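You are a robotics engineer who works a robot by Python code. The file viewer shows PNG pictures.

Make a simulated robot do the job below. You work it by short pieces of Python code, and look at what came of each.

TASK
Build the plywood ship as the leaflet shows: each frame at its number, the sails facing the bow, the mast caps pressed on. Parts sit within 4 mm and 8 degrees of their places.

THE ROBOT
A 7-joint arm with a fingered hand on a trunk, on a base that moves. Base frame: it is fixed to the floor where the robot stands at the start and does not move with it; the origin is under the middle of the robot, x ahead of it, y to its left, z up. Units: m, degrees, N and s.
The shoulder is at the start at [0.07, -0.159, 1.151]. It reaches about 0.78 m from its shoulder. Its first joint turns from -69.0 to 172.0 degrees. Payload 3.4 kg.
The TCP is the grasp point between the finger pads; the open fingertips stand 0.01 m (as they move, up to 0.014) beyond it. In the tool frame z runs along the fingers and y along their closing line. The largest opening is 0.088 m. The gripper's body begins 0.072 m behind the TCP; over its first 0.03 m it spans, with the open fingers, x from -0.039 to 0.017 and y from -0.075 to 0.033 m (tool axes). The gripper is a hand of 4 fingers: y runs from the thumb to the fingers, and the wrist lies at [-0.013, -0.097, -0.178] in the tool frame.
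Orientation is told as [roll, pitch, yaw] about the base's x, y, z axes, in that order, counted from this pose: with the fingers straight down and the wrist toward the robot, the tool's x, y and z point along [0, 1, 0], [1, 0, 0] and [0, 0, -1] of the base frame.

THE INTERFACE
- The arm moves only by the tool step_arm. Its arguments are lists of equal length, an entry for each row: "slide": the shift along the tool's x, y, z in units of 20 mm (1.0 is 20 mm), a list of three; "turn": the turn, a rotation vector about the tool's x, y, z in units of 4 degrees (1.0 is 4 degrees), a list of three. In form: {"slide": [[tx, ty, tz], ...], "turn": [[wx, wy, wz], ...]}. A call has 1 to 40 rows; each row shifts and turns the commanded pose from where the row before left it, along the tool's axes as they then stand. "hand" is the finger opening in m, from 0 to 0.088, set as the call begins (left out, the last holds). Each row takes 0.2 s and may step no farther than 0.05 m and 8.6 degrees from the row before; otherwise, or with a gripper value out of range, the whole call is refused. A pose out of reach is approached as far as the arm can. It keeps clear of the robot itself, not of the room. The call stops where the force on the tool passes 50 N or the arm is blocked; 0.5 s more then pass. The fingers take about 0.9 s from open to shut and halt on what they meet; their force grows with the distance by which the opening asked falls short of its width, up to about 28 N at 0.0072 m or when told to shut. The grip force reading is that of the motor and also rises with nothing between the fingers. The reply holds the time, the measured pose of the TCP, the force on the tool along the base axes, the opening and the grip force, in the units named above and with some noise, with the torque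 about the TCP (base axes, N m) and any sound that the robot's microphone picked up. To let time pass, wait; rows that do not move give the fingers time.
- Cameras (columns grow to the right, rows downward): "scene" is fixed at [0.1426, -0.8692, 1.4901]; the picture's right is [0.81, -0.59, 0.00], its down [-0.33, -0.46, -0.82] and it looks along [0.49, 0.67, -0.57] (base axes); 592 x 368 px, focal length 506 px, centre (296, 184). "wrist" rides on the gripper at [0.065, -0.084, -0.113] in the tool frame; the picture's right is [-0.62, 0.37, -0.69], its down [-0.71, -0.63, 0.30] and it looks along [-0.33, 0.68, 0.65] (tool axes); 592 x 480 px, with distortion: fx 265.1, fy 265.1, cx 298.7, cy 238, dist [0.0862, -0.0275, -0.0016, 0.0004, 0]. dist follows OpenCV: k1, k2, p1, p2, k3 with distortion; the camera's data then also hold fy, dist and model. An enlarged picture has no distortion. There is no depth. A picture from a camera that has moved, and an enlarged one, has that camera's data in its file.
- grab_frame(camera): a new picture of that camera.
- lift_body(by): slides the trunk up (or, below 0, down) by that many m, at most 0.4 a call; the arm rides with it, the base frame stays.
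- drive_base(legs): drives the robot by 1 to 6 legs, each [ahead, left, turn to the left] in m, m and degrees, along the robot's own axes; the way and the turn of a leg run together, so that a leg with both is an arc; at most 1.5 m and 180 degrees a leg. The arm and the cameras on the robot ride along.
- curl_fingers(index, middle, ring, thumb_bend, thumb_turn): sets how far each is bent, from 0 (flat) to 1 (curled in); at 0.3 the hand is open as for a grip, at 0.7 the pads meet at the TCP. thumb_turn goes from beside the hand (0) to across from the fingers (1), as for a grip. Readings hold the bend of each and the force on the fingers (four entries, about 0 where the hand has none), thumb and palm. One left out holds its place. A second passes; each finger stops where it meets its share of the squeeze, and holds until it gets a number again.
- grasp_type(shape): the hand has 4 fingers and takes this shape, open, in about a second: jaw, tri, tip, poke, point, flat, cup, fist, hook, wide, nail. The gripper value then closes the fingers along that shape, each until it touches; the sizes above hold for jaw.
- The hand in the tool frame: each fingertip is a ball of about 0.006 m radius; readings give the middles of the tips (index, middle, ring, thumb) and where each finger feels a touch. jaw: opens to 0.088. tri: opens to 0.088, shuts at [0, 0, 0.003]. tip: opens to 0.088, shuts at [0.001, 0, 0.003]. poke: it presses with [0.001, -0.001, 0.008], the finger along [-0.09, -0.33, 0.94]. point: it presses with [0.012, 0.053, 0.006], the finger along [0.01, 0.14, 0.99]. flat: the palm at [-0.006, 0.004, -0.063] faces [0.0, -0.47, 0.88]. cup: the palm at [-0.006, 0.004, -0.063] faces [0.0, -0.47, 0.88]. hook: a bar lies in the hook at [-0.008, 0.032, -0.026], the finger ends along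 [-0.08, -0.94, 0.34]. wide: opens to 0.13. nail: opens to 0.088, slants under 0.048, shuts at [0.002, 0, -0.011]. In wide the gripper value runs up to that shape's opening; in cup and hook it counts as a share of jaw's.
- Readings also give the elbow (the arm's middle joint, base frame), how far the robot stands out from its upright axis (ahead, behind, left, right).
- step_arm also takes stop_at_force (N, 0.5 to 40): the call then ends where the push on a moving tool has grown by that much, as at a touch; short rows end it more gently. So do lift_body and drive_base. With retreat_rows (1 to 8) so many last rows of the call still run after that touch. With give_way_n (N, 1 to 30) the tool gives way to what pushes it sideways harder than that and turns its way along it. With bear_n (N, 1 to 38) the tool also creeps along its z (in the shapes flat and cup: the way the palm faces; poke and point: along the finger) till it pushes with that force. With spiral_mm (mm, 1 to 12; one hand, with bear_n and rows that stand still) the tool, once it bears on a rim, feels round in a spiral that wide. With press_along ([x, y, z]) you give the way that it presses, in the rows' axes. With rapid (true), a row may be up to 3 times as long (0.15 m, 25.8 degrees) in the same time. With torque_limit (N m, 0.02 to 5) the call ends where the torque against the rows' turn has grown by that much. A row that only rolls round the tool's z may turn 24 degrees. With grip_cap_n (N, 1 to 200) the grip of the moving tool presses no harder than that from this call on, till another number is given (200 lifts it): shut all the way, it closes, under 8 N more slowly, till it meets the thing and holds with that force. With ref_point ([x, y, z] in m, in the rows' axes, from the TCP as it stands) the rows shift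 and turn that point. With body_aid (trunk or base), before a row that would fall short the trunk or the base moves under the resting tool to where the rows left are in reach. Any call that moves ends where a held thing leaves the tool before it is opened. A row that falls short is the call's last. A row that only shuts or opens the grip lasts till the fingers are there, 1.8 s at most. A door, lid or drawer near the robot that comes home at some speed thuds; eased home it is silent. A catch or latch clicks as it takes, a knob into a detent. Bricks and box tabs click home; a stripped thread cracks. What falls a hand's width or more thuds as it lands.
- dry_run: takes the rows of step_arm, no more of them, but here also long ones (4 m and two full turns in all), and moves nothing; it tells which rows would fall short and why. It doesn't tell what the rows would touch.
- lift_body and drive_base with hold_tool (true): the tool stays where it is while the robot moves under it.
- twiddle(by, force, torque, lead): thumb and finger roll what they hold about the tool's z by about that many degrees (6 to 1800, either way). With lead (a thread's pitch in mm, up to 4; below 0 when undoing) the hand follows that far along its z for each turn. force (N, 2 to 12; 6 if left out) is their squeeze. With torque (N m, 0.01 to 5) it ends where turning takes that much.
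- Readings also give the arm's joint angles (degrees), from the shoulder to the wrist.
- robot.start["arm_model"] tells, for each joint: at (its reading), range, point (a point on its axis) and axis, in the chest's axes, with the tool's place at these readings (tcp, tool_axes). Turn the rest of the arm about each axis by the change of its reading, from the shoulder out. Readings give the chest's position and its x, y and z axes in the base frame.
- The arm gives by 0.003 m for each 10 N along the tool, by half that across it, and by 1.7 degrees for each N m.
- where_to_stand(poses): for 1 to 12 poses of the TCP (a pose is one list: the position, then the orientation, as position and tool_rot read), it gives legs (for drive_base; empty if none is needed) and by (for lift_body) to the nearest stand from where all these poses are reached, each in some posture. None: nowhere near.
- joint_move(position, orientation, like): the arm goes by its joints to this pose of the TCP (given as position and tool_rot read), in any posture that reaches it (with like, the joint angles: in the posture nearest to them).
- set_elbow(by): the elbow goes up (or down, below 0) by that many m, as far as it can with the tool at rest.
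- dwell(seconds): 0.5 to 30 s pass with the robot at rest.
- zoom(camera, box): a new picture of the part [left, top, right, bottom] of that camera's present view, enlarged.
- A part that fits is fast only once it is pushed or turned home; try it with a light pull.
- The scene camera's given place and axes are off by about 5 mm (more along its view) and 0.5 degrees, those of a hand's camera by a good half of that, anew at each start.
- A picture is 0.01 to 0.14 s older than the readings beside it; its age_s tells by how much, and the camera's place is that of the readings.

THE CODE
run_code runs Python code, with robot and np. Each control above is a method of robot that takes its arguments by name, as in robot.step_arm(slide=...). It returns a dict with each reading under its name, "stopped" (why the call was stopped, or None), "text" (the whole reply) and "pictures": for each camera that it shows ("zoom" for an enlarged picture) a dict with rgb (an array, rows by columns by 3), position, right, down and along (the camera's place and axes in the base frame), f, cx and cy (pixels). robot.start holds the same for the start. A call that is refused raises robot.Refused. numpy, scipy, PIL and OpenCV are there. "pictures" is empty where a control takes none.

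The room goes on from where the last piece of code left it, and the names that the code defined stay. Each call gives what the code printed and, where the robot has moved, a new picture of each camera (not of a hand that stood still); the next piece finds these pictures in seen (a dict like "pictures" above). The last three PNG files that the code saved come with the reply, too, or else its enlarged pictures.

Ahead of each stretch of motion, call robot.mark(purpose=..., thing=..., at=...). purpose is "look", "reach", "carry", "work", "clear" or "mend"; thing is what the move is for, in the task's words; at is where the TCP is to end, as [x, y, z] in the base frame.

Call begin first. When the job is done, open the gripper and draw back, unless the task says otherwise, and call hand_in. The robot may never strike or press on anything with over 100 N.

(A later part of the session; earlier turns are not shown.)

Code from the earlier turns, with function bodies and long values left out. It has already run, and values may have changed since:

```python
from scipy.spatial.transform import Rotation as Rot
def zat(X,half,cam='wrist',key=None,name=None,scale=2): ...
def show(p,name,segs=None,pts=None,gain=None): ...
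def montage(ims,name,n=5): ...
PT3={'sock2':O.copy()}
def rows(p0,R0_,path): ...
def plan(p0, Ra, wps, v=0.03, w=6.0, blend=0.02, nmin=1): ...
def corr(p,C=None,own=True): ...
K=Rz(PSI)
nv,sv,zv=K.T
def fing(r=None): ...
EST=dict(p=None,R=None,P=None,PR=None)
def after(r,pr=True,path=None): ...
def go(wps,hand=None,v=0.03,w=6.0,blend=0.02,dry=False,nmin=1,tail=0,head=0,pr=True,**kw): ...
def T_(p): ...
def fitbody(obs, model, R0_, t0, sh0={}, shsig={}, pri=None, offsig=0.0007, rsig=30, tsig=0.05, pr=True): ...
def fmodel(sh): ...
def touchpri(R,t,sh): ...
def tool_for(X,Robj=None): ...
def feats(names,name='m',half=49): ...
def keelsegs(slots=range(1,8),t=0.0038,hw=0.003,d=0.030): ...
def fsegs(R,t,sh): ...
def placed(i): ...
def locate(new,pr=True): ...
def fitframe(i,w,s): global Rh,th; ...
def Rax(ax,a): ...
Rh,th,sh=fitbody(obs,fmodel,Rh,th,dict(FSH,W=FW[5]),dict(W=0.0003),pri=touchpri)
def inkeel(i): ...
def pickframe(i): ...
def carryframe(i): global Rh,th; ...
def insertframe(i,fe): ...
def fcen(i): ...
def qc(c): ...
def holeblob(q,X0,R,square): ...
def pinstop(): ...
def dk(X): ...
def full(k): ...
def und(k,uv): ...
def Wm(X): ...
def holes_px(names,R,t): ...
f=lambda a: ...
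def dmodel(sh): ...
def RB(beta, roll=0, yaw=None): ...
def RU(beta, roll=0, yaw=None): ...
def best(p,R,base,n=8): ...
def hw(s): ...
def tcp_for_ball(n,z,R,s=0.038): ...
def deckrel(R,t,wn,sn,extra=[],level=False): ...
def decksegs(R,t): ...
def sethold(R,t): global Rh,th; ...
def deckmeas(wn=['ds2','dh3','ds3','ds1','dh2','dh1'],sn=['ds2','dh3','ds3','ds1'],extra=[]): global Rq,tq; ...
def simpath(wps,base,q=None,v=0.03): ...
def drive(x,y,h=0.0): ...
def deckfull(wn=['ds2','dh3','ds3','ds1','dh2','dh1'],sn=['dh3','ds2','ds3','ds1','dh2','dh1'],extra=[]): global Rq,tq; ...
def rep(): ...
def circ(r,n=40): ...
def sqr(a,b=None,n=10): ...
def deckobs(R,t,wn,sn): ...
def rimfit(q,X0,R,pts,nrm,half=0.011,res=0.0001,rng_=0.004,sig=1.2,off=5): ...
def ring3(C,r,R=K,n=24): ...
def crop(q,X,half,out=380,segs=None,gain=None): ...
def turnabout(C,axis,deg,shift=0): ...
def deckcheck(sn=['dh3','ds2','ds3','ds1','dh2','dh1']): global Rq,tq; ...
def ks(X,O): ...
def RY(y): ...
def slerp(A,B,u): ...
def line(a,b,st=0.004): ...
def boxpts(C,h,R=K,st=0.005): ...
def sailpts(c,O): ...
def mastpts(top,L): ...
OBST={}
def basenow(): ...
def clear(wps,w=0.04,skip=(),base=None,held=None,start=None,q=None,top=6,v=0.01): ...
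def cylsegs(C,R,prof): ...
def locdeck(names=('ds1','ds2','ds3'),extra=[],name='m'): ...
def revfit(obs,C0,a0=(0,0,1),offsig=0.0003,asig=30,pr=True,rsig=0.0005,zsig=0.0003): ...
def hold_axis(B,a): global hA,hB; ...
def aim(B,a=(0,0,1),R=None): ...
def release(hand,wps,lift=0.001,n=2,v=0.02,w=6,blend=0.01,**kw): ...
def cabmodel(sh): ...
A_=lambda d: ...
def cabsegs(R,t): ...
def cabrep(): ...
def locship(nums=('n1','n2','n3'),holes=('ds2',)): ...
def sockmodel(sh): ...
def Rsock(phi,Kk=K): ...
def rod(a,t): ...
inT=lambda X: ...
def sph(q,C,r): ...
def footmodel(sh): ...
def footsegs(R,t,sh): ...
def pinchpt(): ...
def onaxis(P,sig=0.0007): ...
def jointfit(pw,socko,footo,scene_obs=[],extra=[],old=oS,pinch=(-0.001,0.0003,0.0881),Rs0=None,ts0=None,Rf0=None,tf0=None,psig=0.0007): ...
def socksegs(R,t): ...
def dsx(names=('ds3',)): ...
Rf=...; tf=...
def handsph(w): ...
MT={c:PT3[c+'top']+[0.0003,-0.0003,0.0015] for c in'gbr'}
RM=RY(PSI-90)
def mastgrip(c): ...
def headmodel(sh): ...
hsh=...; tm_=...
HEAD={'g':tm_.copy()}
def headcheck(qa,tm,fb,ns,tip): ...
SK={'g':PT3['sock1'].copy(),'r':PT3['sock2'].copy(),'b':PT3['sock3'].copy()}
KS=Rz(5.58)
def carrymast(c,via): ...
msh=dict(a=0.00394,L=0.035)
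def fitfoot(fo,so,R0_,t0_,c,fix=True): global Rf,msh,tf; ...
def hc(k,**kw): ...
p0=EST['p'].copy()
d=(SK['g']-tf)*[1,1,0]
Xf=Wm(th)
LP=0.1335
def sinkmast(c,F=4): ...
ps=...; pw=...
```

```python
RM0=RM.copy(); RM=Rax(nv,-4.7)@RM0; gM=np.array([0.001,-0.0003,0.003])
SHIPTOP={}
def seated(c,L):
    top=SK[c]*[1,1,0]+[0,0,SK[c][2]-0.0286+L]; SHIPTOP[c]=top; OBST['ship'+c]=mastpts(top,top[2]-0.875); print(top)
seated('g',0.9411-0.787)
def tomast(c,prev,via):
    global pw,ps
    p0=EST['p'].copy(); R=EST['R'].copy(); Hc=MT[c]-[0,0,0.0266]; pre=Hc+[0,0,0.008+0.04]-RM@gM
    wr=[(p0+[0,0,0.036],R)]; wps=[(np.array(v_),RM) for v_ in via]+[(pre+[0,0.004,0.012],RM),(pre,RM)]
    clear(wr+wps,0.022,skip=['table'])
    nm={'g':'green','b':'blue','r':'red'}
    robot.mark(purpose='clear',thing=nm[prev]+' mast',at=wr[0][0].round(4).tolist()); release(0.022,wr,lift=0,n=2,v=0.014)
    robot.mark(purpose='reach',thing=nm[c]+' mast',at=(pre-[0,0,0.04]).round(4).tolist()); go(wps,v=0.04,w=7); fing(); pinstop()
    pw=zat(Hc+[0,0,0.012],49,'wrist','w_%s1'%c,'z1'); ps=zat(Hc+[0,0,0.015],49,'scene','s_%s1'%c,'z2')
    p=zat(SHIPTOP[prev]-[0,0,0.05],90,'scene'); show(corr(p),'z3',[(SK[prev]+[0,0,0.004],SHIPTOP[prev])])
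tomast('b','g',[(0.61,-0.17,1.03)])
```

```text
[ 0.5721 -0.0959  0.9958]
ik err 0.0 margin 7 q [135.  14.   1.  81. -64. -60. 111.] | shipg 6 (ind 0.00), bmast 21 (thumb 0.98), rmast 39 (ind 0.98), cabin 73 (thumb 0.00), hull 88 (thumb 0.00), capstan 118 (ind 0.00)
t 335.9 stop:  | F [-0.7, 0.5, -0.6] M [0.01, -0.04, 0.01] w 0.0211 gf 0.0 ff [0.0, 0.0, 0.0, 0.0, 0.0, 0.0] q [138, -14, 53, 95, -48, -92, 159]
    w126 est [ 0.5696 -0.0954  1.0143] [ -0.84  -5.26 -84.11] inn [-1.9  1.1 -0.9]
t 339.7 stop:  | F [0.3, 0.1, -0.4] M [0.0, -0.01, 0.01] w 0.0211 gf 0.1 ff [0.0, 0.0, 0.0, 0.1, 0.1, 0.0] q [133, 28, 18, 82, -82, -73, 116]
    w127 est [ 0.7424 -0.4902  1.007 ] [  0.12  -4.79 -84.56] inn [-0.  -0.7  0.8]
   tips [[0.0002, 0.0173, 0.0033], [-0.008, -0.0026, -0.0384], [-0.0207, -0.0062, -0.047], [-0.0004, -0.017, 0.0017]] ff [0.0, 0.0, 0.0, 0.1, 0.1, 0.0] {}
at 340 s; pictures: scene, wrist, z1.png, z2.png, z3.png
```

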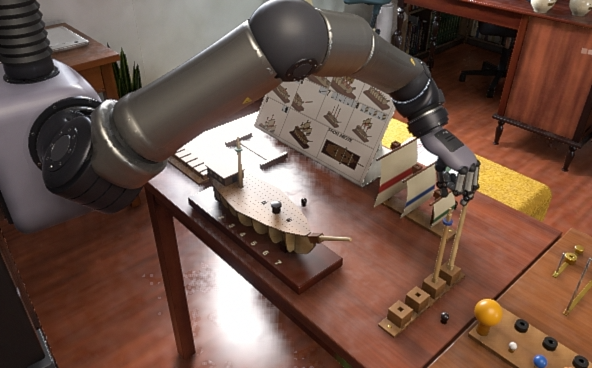

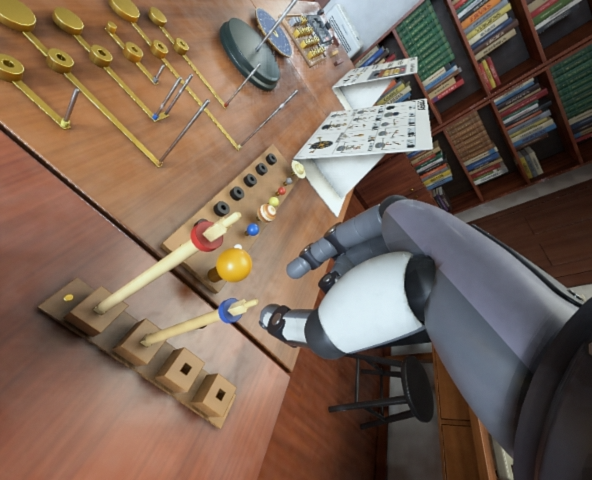

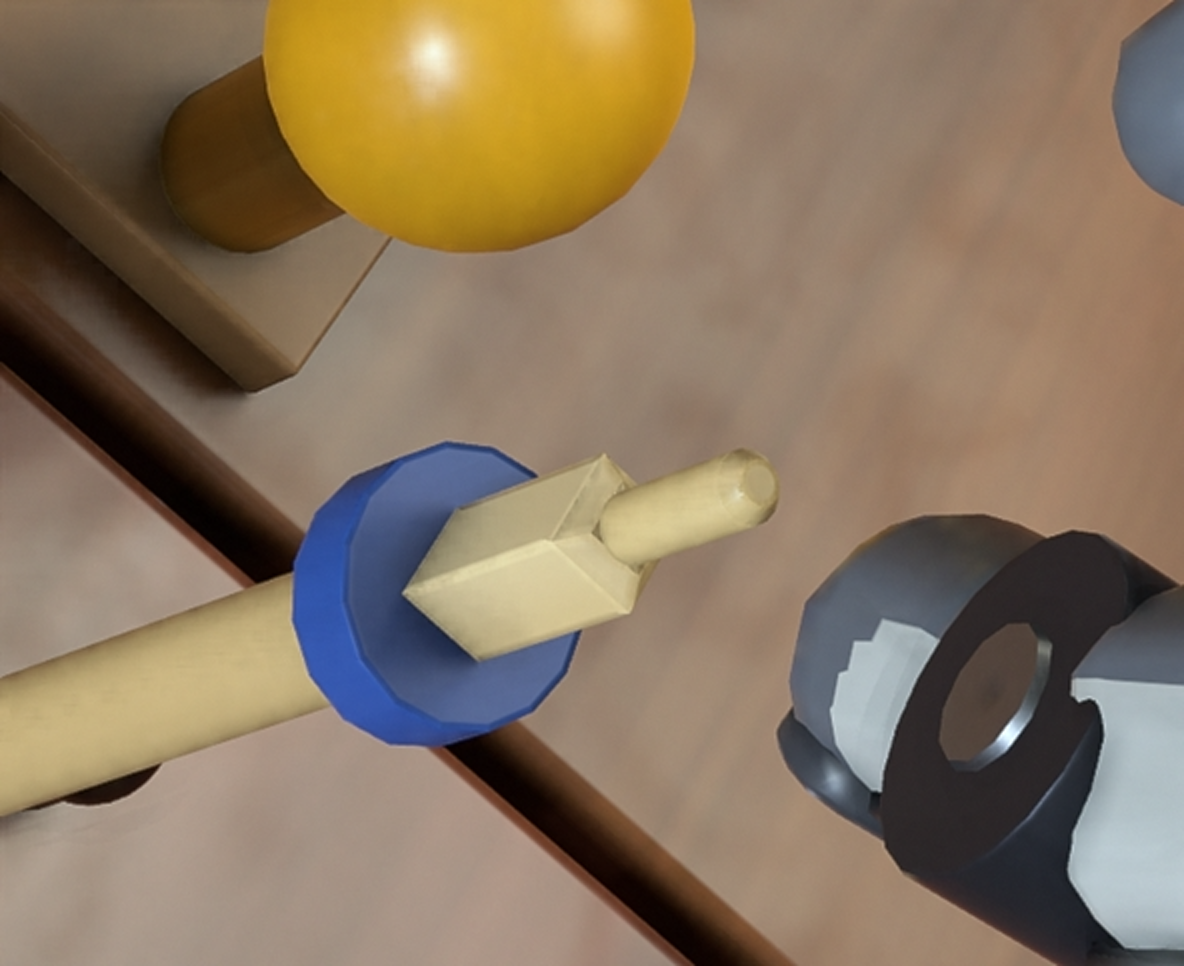

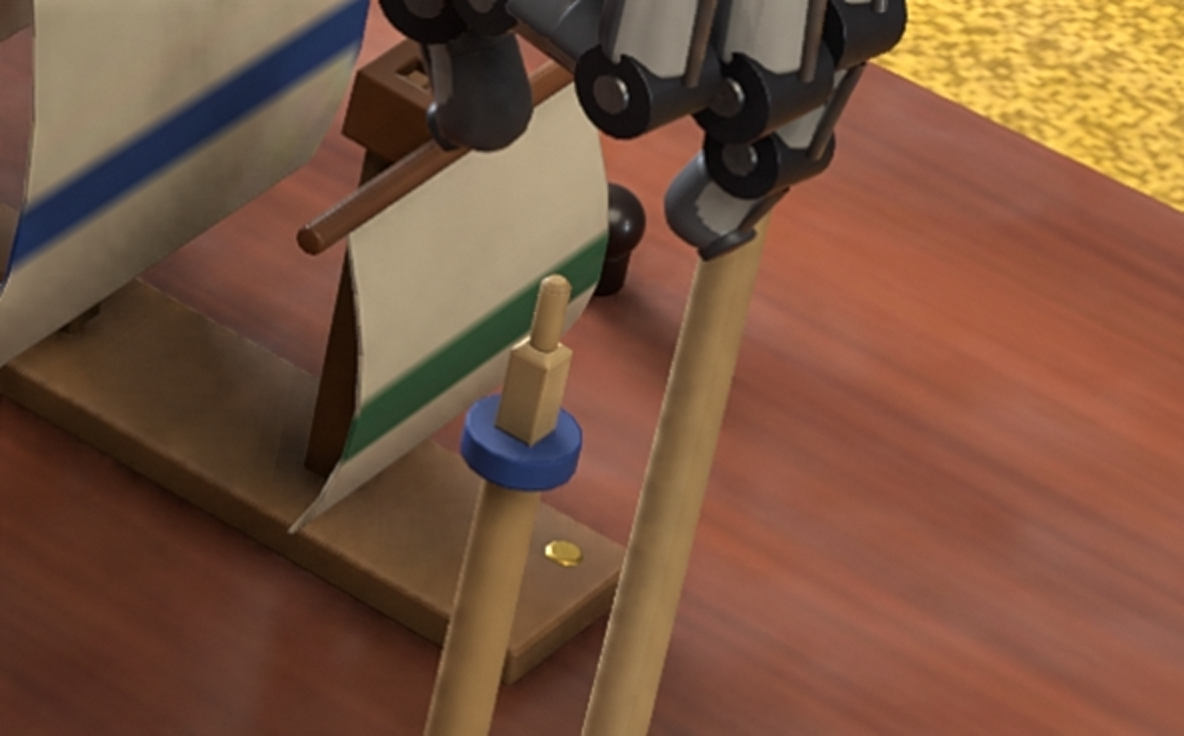

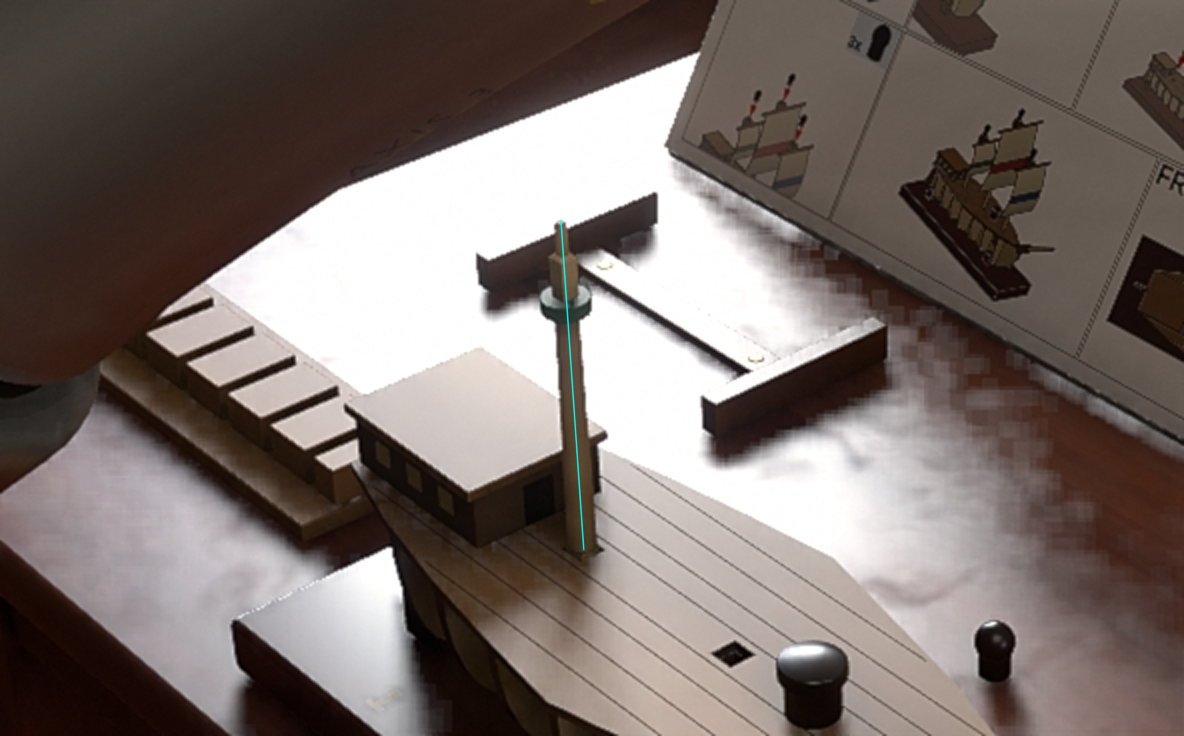

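```python
def downmast(c,wo,so):
    global pw,ps,tm_
    oH=[(corr(pw),False,A_(wo)),(corr(ps),True,A_(so))]
    Rm_,tm_,_=fitbody(oH,headmodel,K,MT[c]-[0,0,0.0266],hsh,dict(a=0.0001,L=0.0002,H=0.0002),offsig=0.0007,pri=lambda R,t,sh:[R[0,2]/0.01,R[1,2]/0.01,(t[2]-(0.9153+{'b':0.04,'r':0.08}[c]))/0.0005])
    HEAD[c]=tm_.copy(); pg=tm_+[0,0,0.008]-RM@gM
    go([(pg+[0,0,0.02],RM),(pg,RM)],v=0.01,blend=0.005); fing(); pinstop()
    pw=zat(tm_+[0,0,0.01],49,'wrist',None,'z1')
downmast('b',dict(Bfs=(402,594),Bfb=(455,510),Bns=(478,661),Tfs=(549,540),Tfb=(604,454),Tns=(628,613),tip=(759,483)),
 dict(Bnb=(531,446),Bns=(496,426),Bfb=(556,426),Tnb=(547,371),Tns=(511,349),Tfb=(573,351),tip=(555,280)))
```

```text
fit t [ 743.58 -488.75  955.17] sd [0.15 0.24 0.37] drot [ 0.11 -0.23 -0.26] sd [0.3  0.29 0.84] off [ 0.2 -0.4 -0.1] {'a': np.float64(2.98), 'L': np.float64(13.63), 'H': np.float64(25.8)} rms 0.51 max 1.2
t 341.5 stop:  | F [-0.2, 0.4, 0.7] M [-0.02, 0.0, 0.0] w 0.0211 gf 0.0 ff [0.1, 0.1, 0.1, 0.1, 0.0, 0.1] q [129, 28, 18, 83, -84, -69, 120]
    w128 est [ 0.7418 -0.4891  0.9664] [  0.05  -4.72 -84.21] inn [-2.  -0.4  0.6]
   tips [[0.0002, 0.0173, 0.0033], [-0.008, -0.0026, -0.0384], [-0.0207, -0.0062, -0.047], [-0.0004, -0.017, 0.0017]] ff [0.1, 0.1, 0.1, 0.1, 0.0, 0.1] {}
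at 342 s; pictures: scene, wrist, z1.png
```

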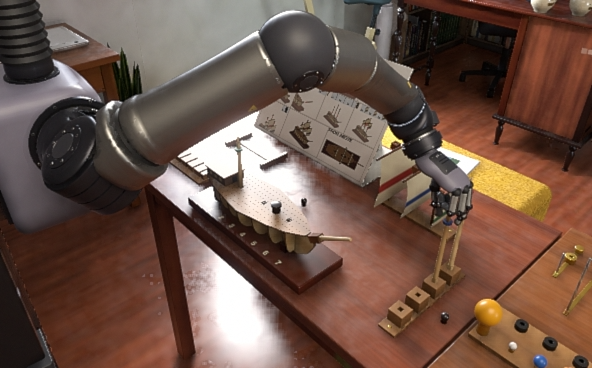

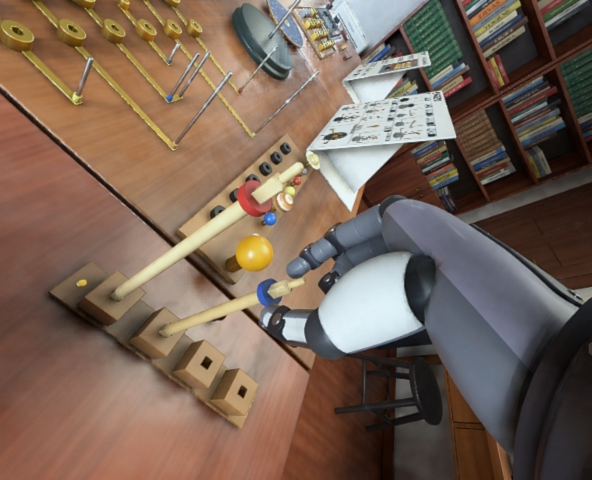

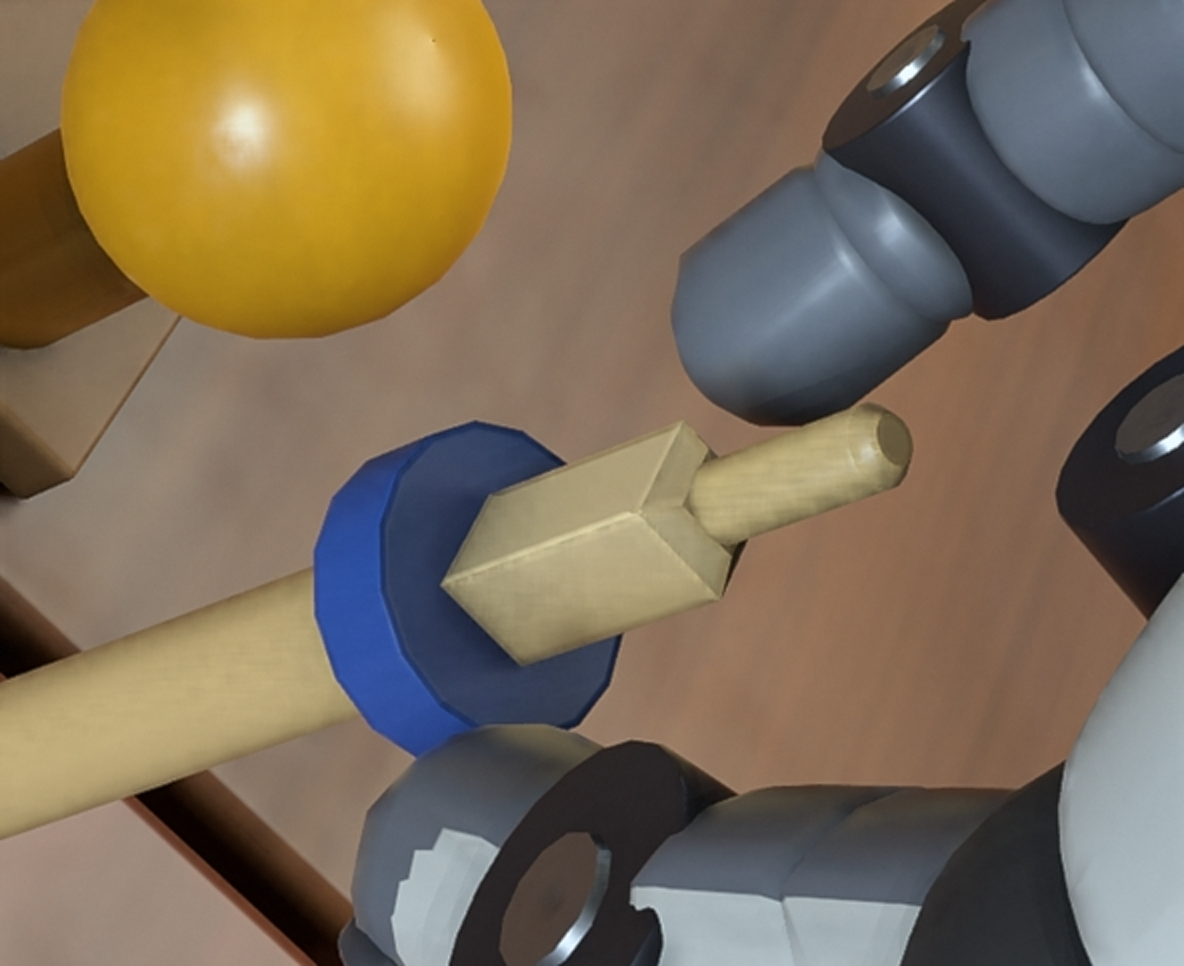

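```python
def closemast(fb,ns,tip):
    l=headcheck(corr(pw),tm_,fb,ns,tip); d=(EST['R']@[l[0]-gM[0],l[1]-gM[1],0])*[1,1,0]
    go([(EST['p']+d,None)],hand=0.0,grip_cap_n=6,tail=3); fing(); pinstop()
    zat(tm_+[0,0,0.005],49,'wrist',None,'z1')
closemast((490,496),(522,665),(893,437))
```

```text
head in tool [2.68 0.32 3.57] tilt [ 0.1 -0.2 25.8]
t 343.0 stop:  | F [1.2, -0.1, 1.0] M [0.0, 0.0, 0.01] w 0.0005 gf 6.5 ff [6.0, 0.1, 0.0, 0.0, 5.9, 0.0] q [129, 28, 18, 82, -84, -69, 120]
   extra {'mean force': [0.31, -0.48, 0.24], 'touch': [[0.0009, 0.0014, 0.0038], None, None, [-0.0008, -0.005, 0.0035]]}
    w129 est [ 0.7433 -0.4897  0.9665] [  0.07  -4.71 -84.16] inn [-0.6 -0.5  0.2]
   tips [[0.0013, 0.0039, 0.0039], [-0.0066, -0.0035, -0.0426], [-0.0212, -0.0062, -0.0507], [0.0003, -0.0089, 0.0019]] ff [6.0, 0.1, 0.0, 0.0, 5.9, 0.0] {'touch': [[0.0009, 0.0014, 0.0038], None, None, [-0.0008, -0.005, 0.0035]]}
at 343 s; pictures: scene, wrist, z1.png
```

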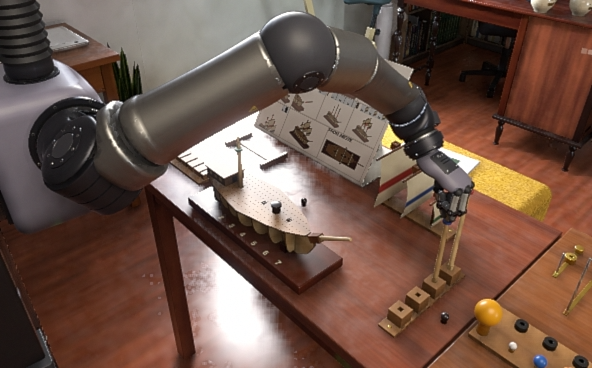

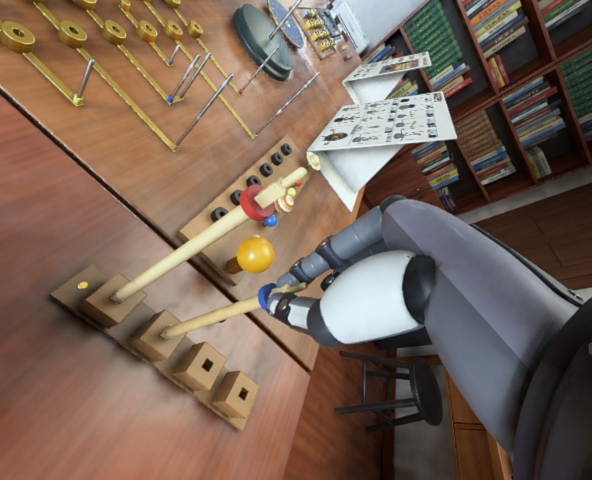

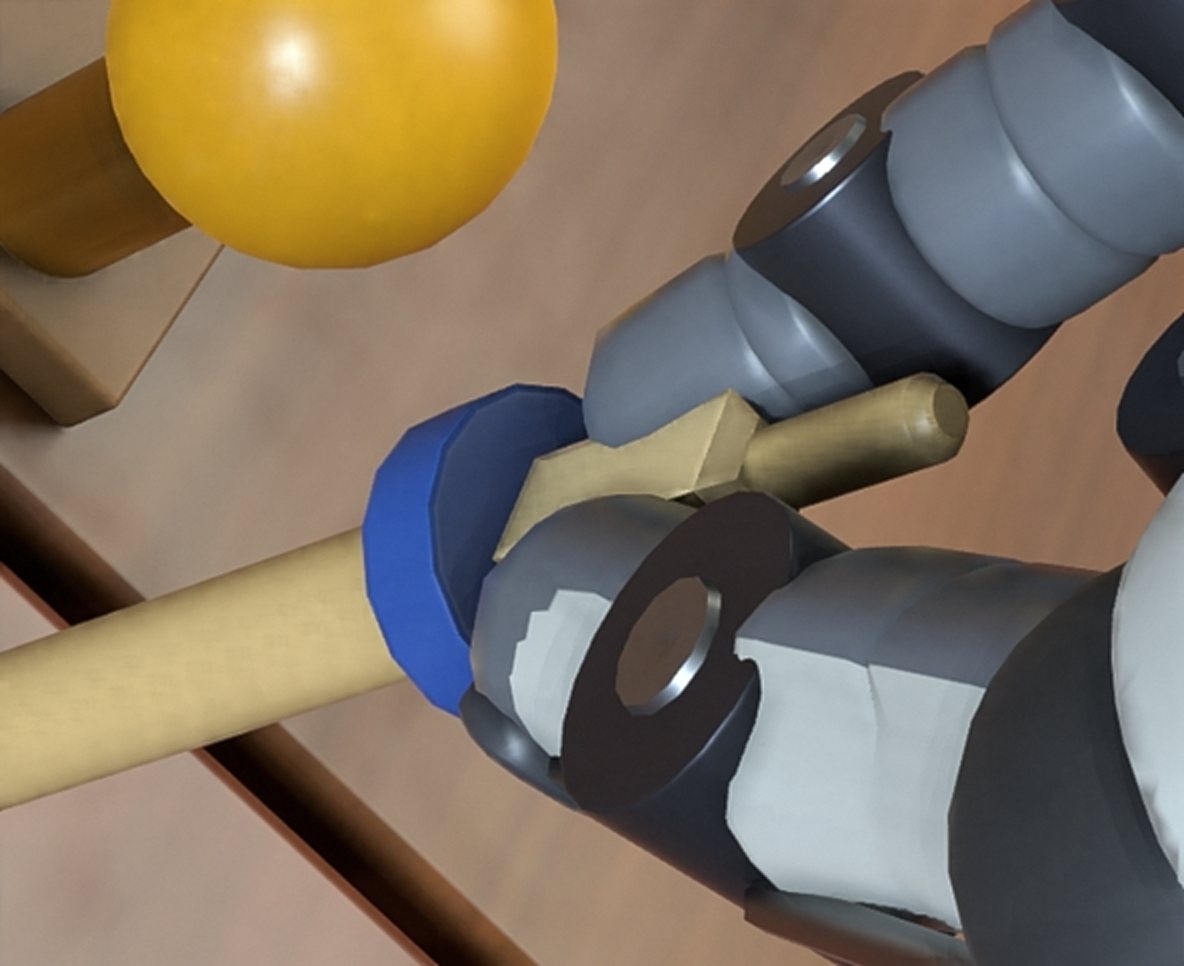

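```python
Lf=carrymast('b',[(0.715,-0.41,0.88),(0.63,-0.275,0.905)])
Xf=pinchpt()-[0,0,Lf-0.003]
pw=zat(Xf+[0,0,0.005],49,'wrist',None,'z1'); ps=zat(Xf+[0,0,0.015],49,'scene',None,'z2')
```

```text
relief [-0.0003 -0.0014 -0.    ]
ik err 0.0 margin 13 q [156.   7.  37. 115. -55. -84. 145.] | holder 2 (held 0.03), hull 15 (held 0.97), rmast 35 (ind 0.07), capstan 46 (held 0.97), bowsprit 55 (held 0.72), board 85 (held 0.97)
t 347.9 stop:  | F [-0.1, 0.0, 0.3] M [0.02, 0.0, 0.02] w 0.0 gf 5.8 ff [6.3, 0.0, 0.1, 0.0, 6.4, 0.0] q [153, 11, 40, 115, -58, -88, 147]
   extra {'touch': [[0.0022, 0.0007, 0.0037], None, None, [0.0015, -0.0045, 0.0037]]}
    w130 est [ 0.5865 -0.2499  1.0688] [ -0.14  -4.45 -84.47] inn [0.4 0.1 1.6]
   tips [[0.0019, 0.0046, 0.0037], [-0.007, -0.0019, -0.0487], [-0.0223, -0.0033, -0.0547], [-0.0003, -0.0091, 0.0028]] ff [6.3, 0.0, 0.1, 0.0, 6.4, 0.0] {'touch': [[0.0022, 0.0007, 0.0037], None, None, [0.0015, -0.0045, 0.0037]]}
at 348 s; pictures: scene, wrist, z1.png, z2.png
```

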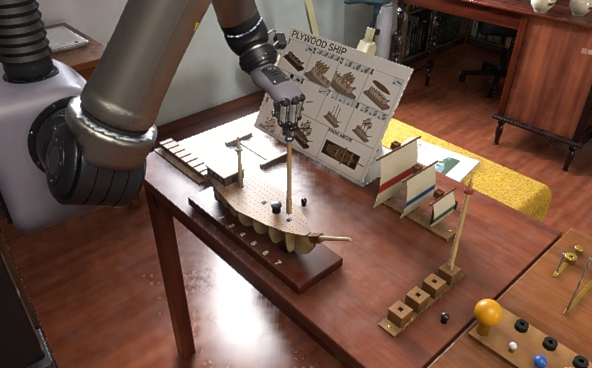

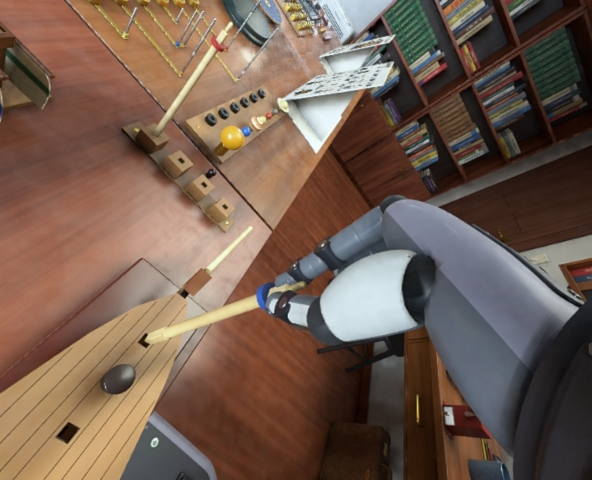

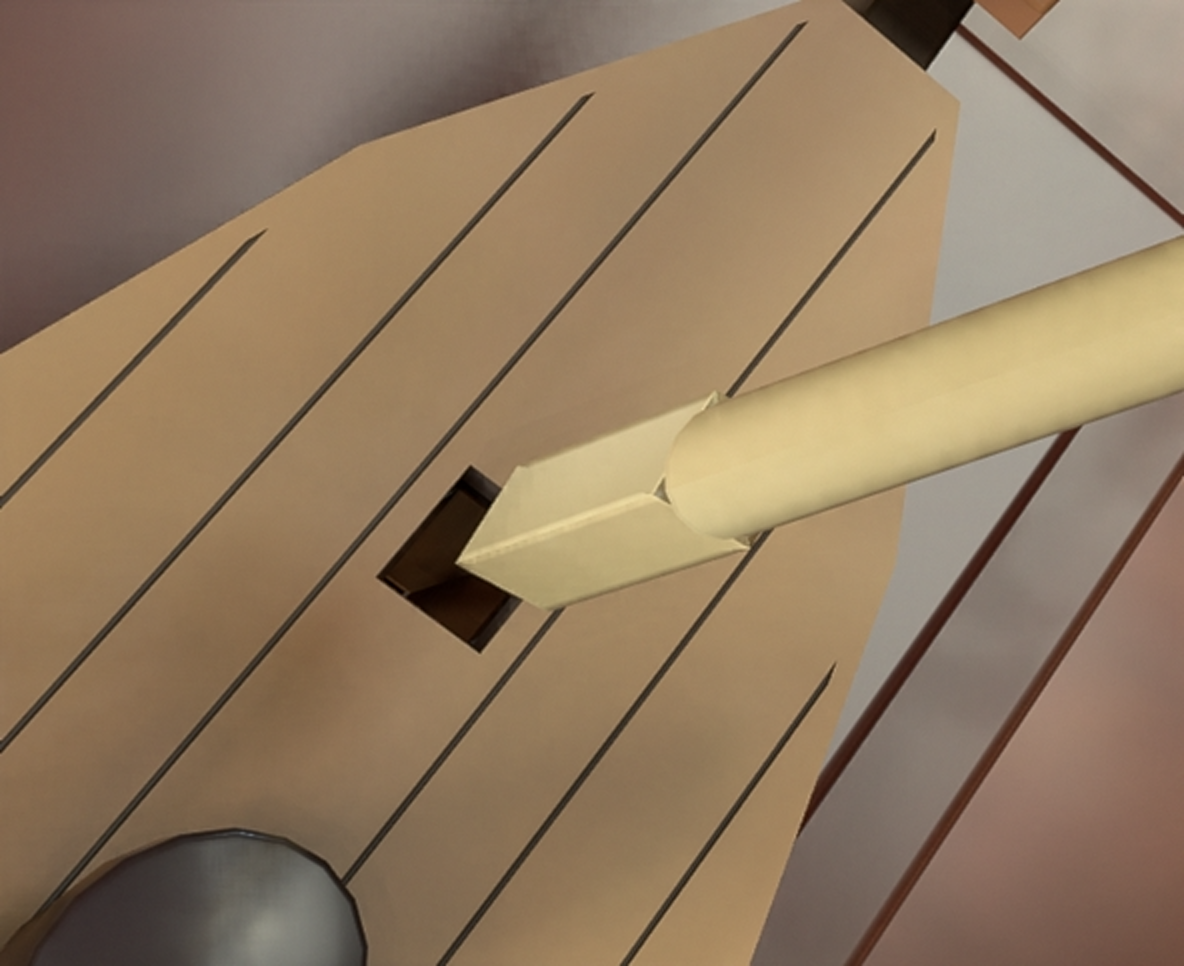

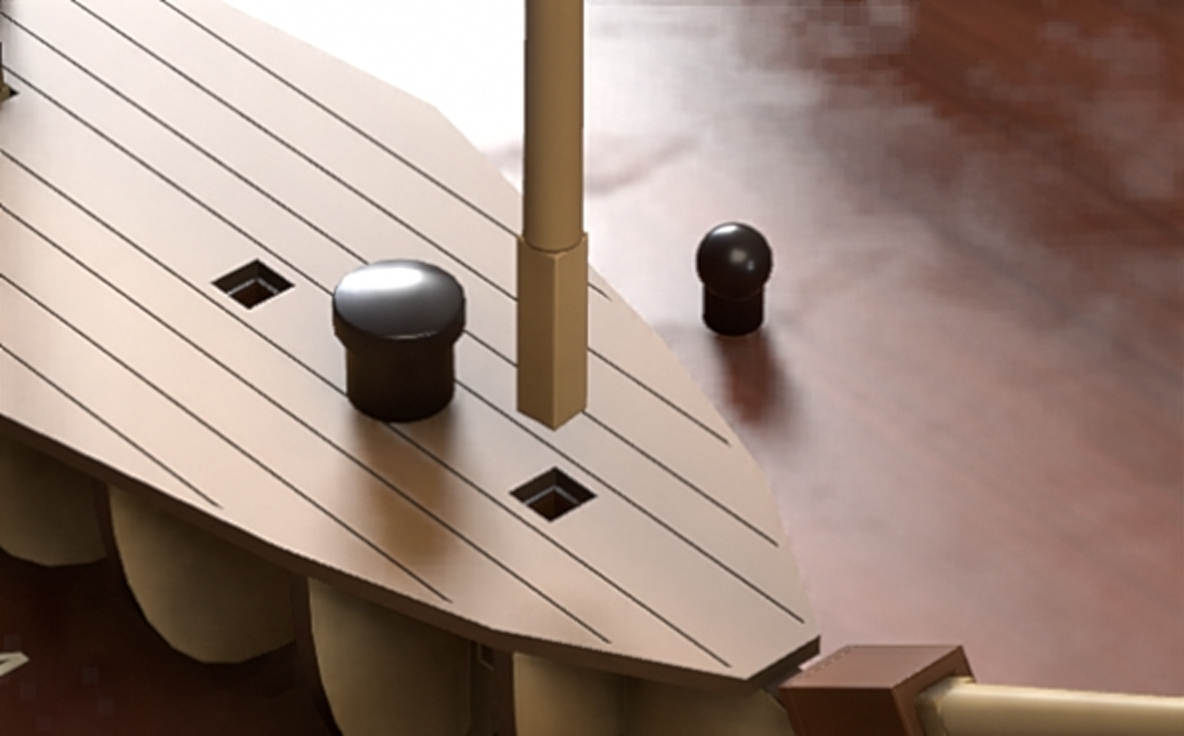

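```python
locdeck(('ds2',),extra=hc('ds3',fb=(470,465),fs=(376,576),ns=(480,654)),name=None)
PINM=np.array([0.0005,-0.0022,0.0033]); LP=0.1742
fitfoot(dict(Tfs=(650,492),Bfs=(456,563),Tfb=(716,391),Bfb=(518,466),Tns=(750,547),Bns=(548,611)),dict(Tnb=(555,255),Bnb=(555,429),Tns=(517,237),Bns=(517,409),Tfb=(588,234),Bfb=(586,409)),KS,Xf,'b')
montage([crop(corr(q_),tf+[0,0,0.012],0.025,590,footsegs(Rf,tf,msh)) for q_ in(pw,ps)],'z1',2)
```

```text
ds2 [-0.   0.1] 6.8; 
locate d [-0.03 -0.06  0.14] rot [-0.01  0.   -0.02] res [0.4 0.4 0.3 0.6]
fit t [ 588.38 -245.51  890.33] sd [0.11 0.13 0.31] drot [ 0.81 -0.3   7.48] sd [0.16 0.16 0.73] off [-0.1  0.  -0. ] {'a': np.float64(3.95), 'L': np.float64(34.67)} rms 0.53 max 1.3
foot vs socket [ 1.69  1.69 20.02] rot [ 0.78 -0.38  7.48] pinch vs socket [ -0.1  -0.6 195.2] LP 175.2
in hand th [  2.7 -18.1 177.7] rv [-174.4    11.51    1.23]
at 348 s; pictures: z1.png
```

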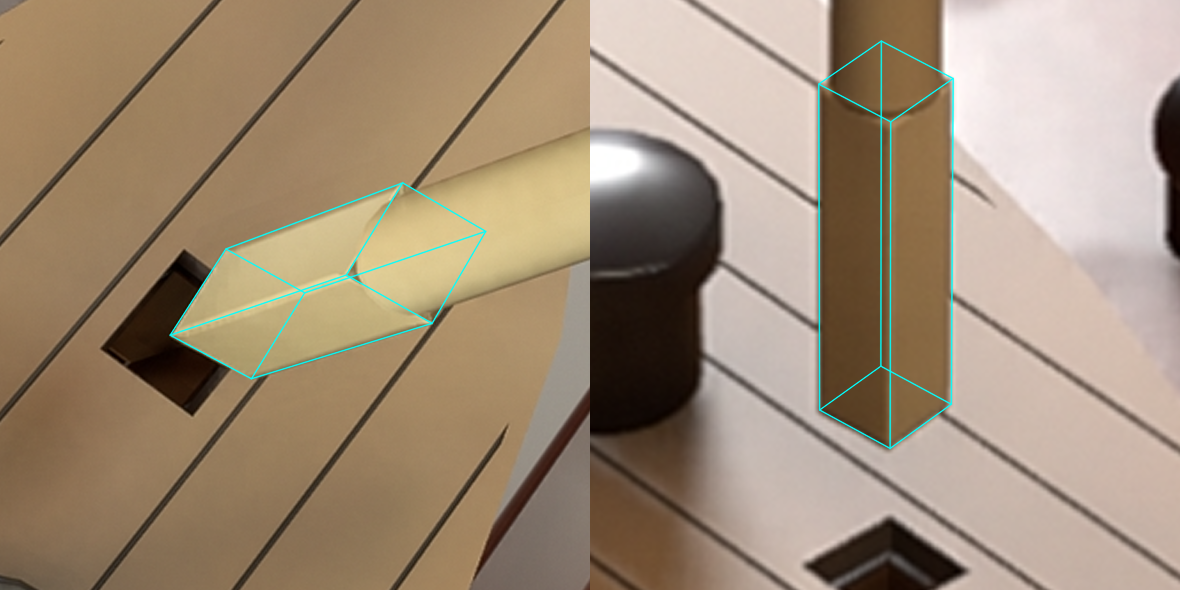

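```python
def squaremast(c):
    global pw,ps,Xf
    w2=tool_for(SK[c]*[1,1,0]+[0,0,0.8785],KS)
    go([w2],v=0.003,w=1.8); fing(); pinstop()
    Xf=Wm(th); pw=zat(Xf+[0,0,0.01],49,'wrist',None,'z1'); ps=zat(Xf+[0,0,0.015],49,'scene',None,'z2')
LP=0.175; squaremast('b')
```

```text
t 349.7 stop:  | F [-0.2, 0.1, 0.4] M [0.0, 0.03, -0.02] w 0.0 gf 5.7 ff [6.9, 0.0, 0.1, 0.0, 6.9, 0.0] q [150, 8, 38, 112, -54, -89, 151]
   extra {'touch': [[0.0015, 0.0011, 0.0037], None, None, [0.0012, -0.006, 0.0034]]}
    w131 est [ 0.5856 -0.2493  1.0569] [ -0.47  -5.28 -91.88] inn [ 0.6 -1.5 -1.9]
   tips [[0.0019, 0.0046, 0.0037], [-0.007, -0.0019, -0.0487], [-0.0223, -0.0033, -0.0547], [0.0006, -0.009, 0.0039]] ff [6.9, 0.0, 0.1, 0.0, 6.9, 0.0] {'touch': [[0.0015, 0.0011, 0.0037], None, None, [0.0012, -0.006, 0.0034]]}
at 350 s; pictures: scene, wrist, z1.png, z2.png
```

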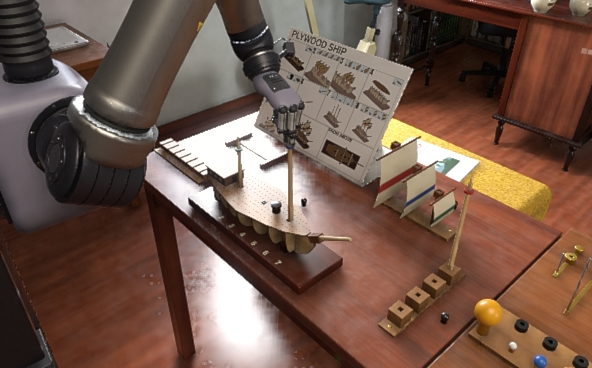

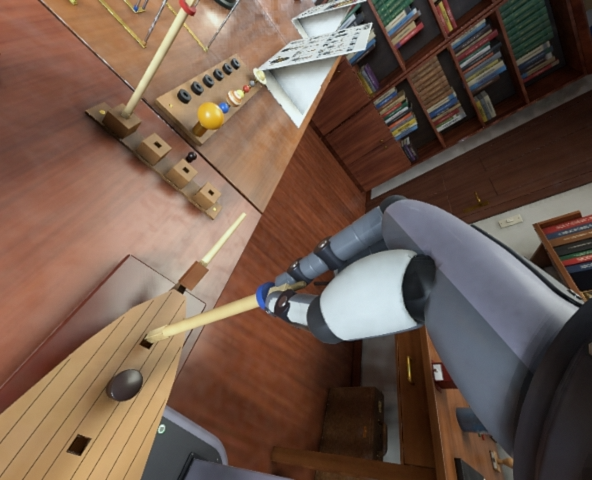

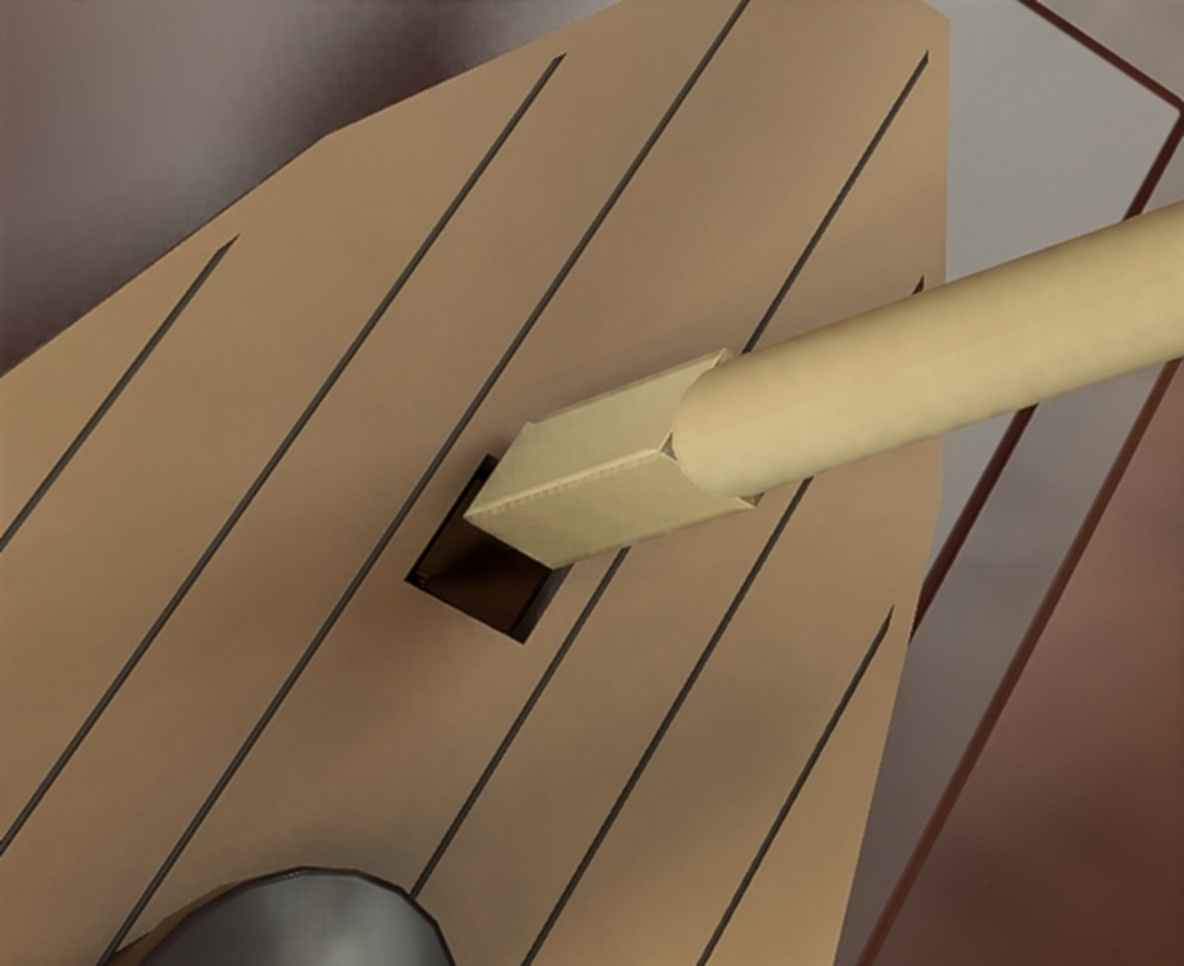

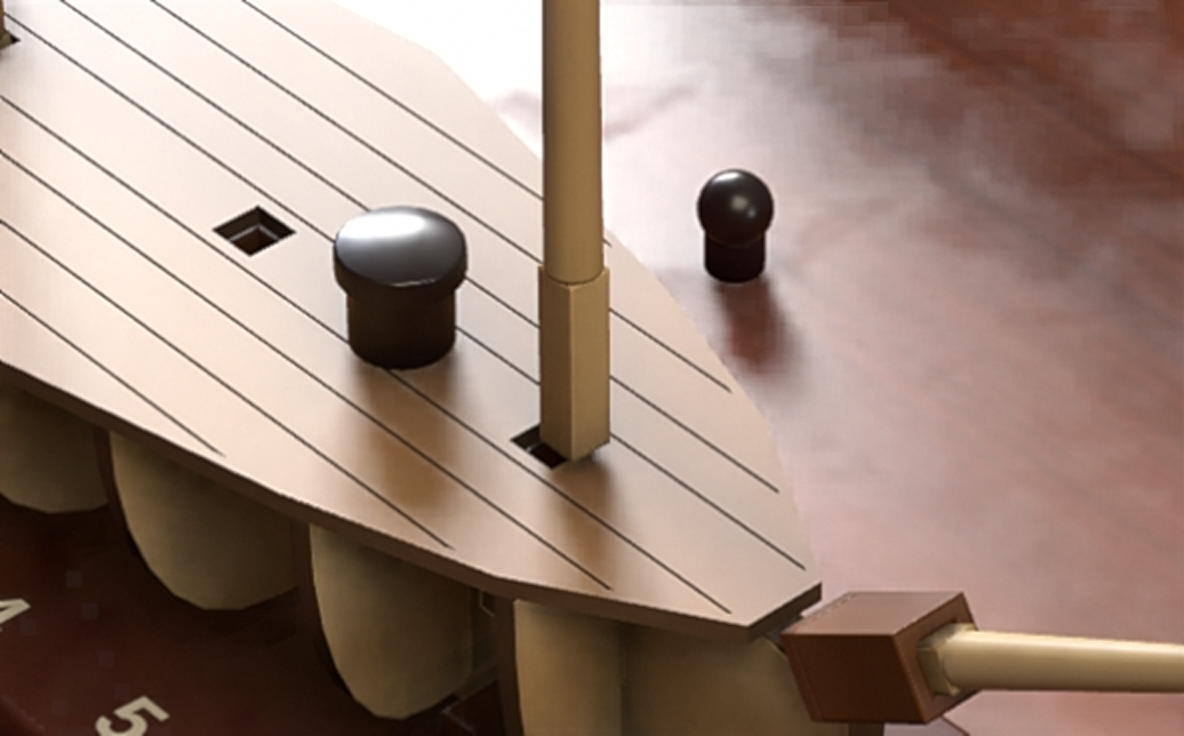

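```python
locdeck(('ds2',),extra=hc('ds3',fb=(488,453),fs=(404,579),ns=(524,645)),name=None)
fitfoot(dict(Tfs=(656,449),Bfs=(463,517),Tfb=(724,348),Bfb=(526,422),Tns=(755,508),Bns=(552,570)),dict(Tnb=(572,287),Bnb=(573,461),Tns=(539,267),Bns=(540,438),Tfb=(609,269),Bfb=(610,441)),KS,Xf,'b')
def intodeck(c,dz=0.0735):
    global pw,ps,Xf
    p0=EST['p'].copy(); yaw=np.degrees(Rot.from_matrix(KS.T@Rf).as_rotvec()[2]); d=(SK[c]-tf)*[1,1,0]
    w1=turnabout(tf,[0,0,1],-yaw if abs(yaw)>1.5 else 0,d+[0,0,max(0.8775-tf[2],-0.002) if tf[2]>0.8775 else 0])
    go([w1,(w1[0]*[1,1,0]+[0,0,p0[2]+0.873-tf[2]],w1[1])],v=0.0013,w=1,blend=0.0005,stop_at_force=2); fing(); pinstop()
    Xf=Wm(th); pw=zat(Xf+[0,0,0.01],49,'wrist',None,'z1'); ps=zat(Xf+[0,0,0.015],49,'scene',None,'z2')
```

```text
ds2 [-0.6  1.9] 6.2; 
locate d [ 0.5  -1.43 -0.91] rot [-0.08 -0.03  0.05] res [1.1 0.7 0.5 0.6]
fit t [ 588.34 -250.67  876.51] sd [0.12 0.13 0.3 ] drot [-0.42 -0.32 -0.87] sd [0.16 0.16 0.73] off [ 0.3 -0.3 -0.1] {'a': np.float64(3.99), 'L': np.float64(34.63)} rms 0.53 max 1.0
foot vs socket [ 1.15 -3.44  6.2 ] rot [-0.45 -0.28 -0.87] pinch vs socket [ -0.4  -1.4 182.2] LP 176.0
in hand th [  3.6 -16.9 178.6] rv [-174.81   10.      1.6 ]
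at 350 s; pictures: 1056_zoom.png
```

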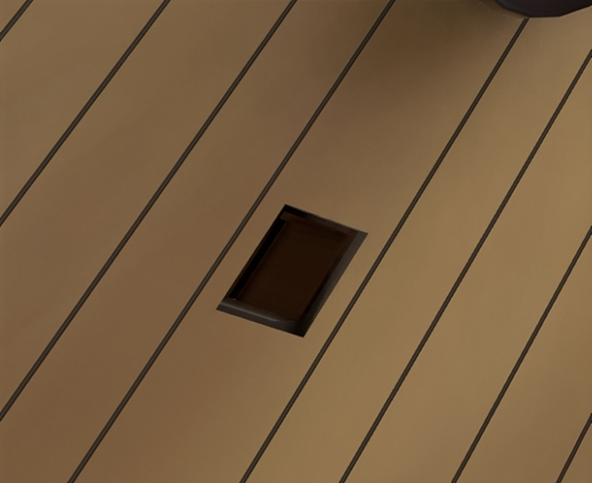

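```python
robot.mark(purpose='carry',thing='blue mast',at=(EST['p']+(SK['b']-tf)*[1,1,0]-[0,0,0.035]).round(4).tolist())
intodeck('b')
print(Xf, [k for k in PT3 if k.startswith('kds')])
```

```text
t 351.9 stop:  | F [-1.1, -0.8, 0.1] M [-0.01, 0.01, 0.02] w 0.0 gf 5.2 ff [7.0, 0.0, 0.0, 0.1, 7.0, 0.0] q [150, 8, 39, 112, -54, -89, 152]
   extra {'touch': [[0.0024, 0.0009, 0.0037], None, None, [0.0003, -0.0049, 0.0029]]}
    w132 est [ 0.5845 -0.2473  1.0524] [ -0.45  -5.35 -91.79] inn [-1.1  0.2 -0.2]
   tips [[0.0019, 0.0046, 0.0037], [-0.007, -0.0019, -0.0487], [-0.0223, -0.0033, -0.0547], [0.0006, -0.009, 0.0039]] ff [7.0, 0.0, 0.0, 0.1, 7.0, 0.0] {'touch': [[0.0024, 0.0009, 0.0037], None, None, [0.0003, -0.0049, 0.0029]]}
[ 0.5867 -0.2473  0.873 ] ['kds1', 'kds2', 'kds3']
at 352 s; pictures: scene, wrist, z1.png, z2.png
```

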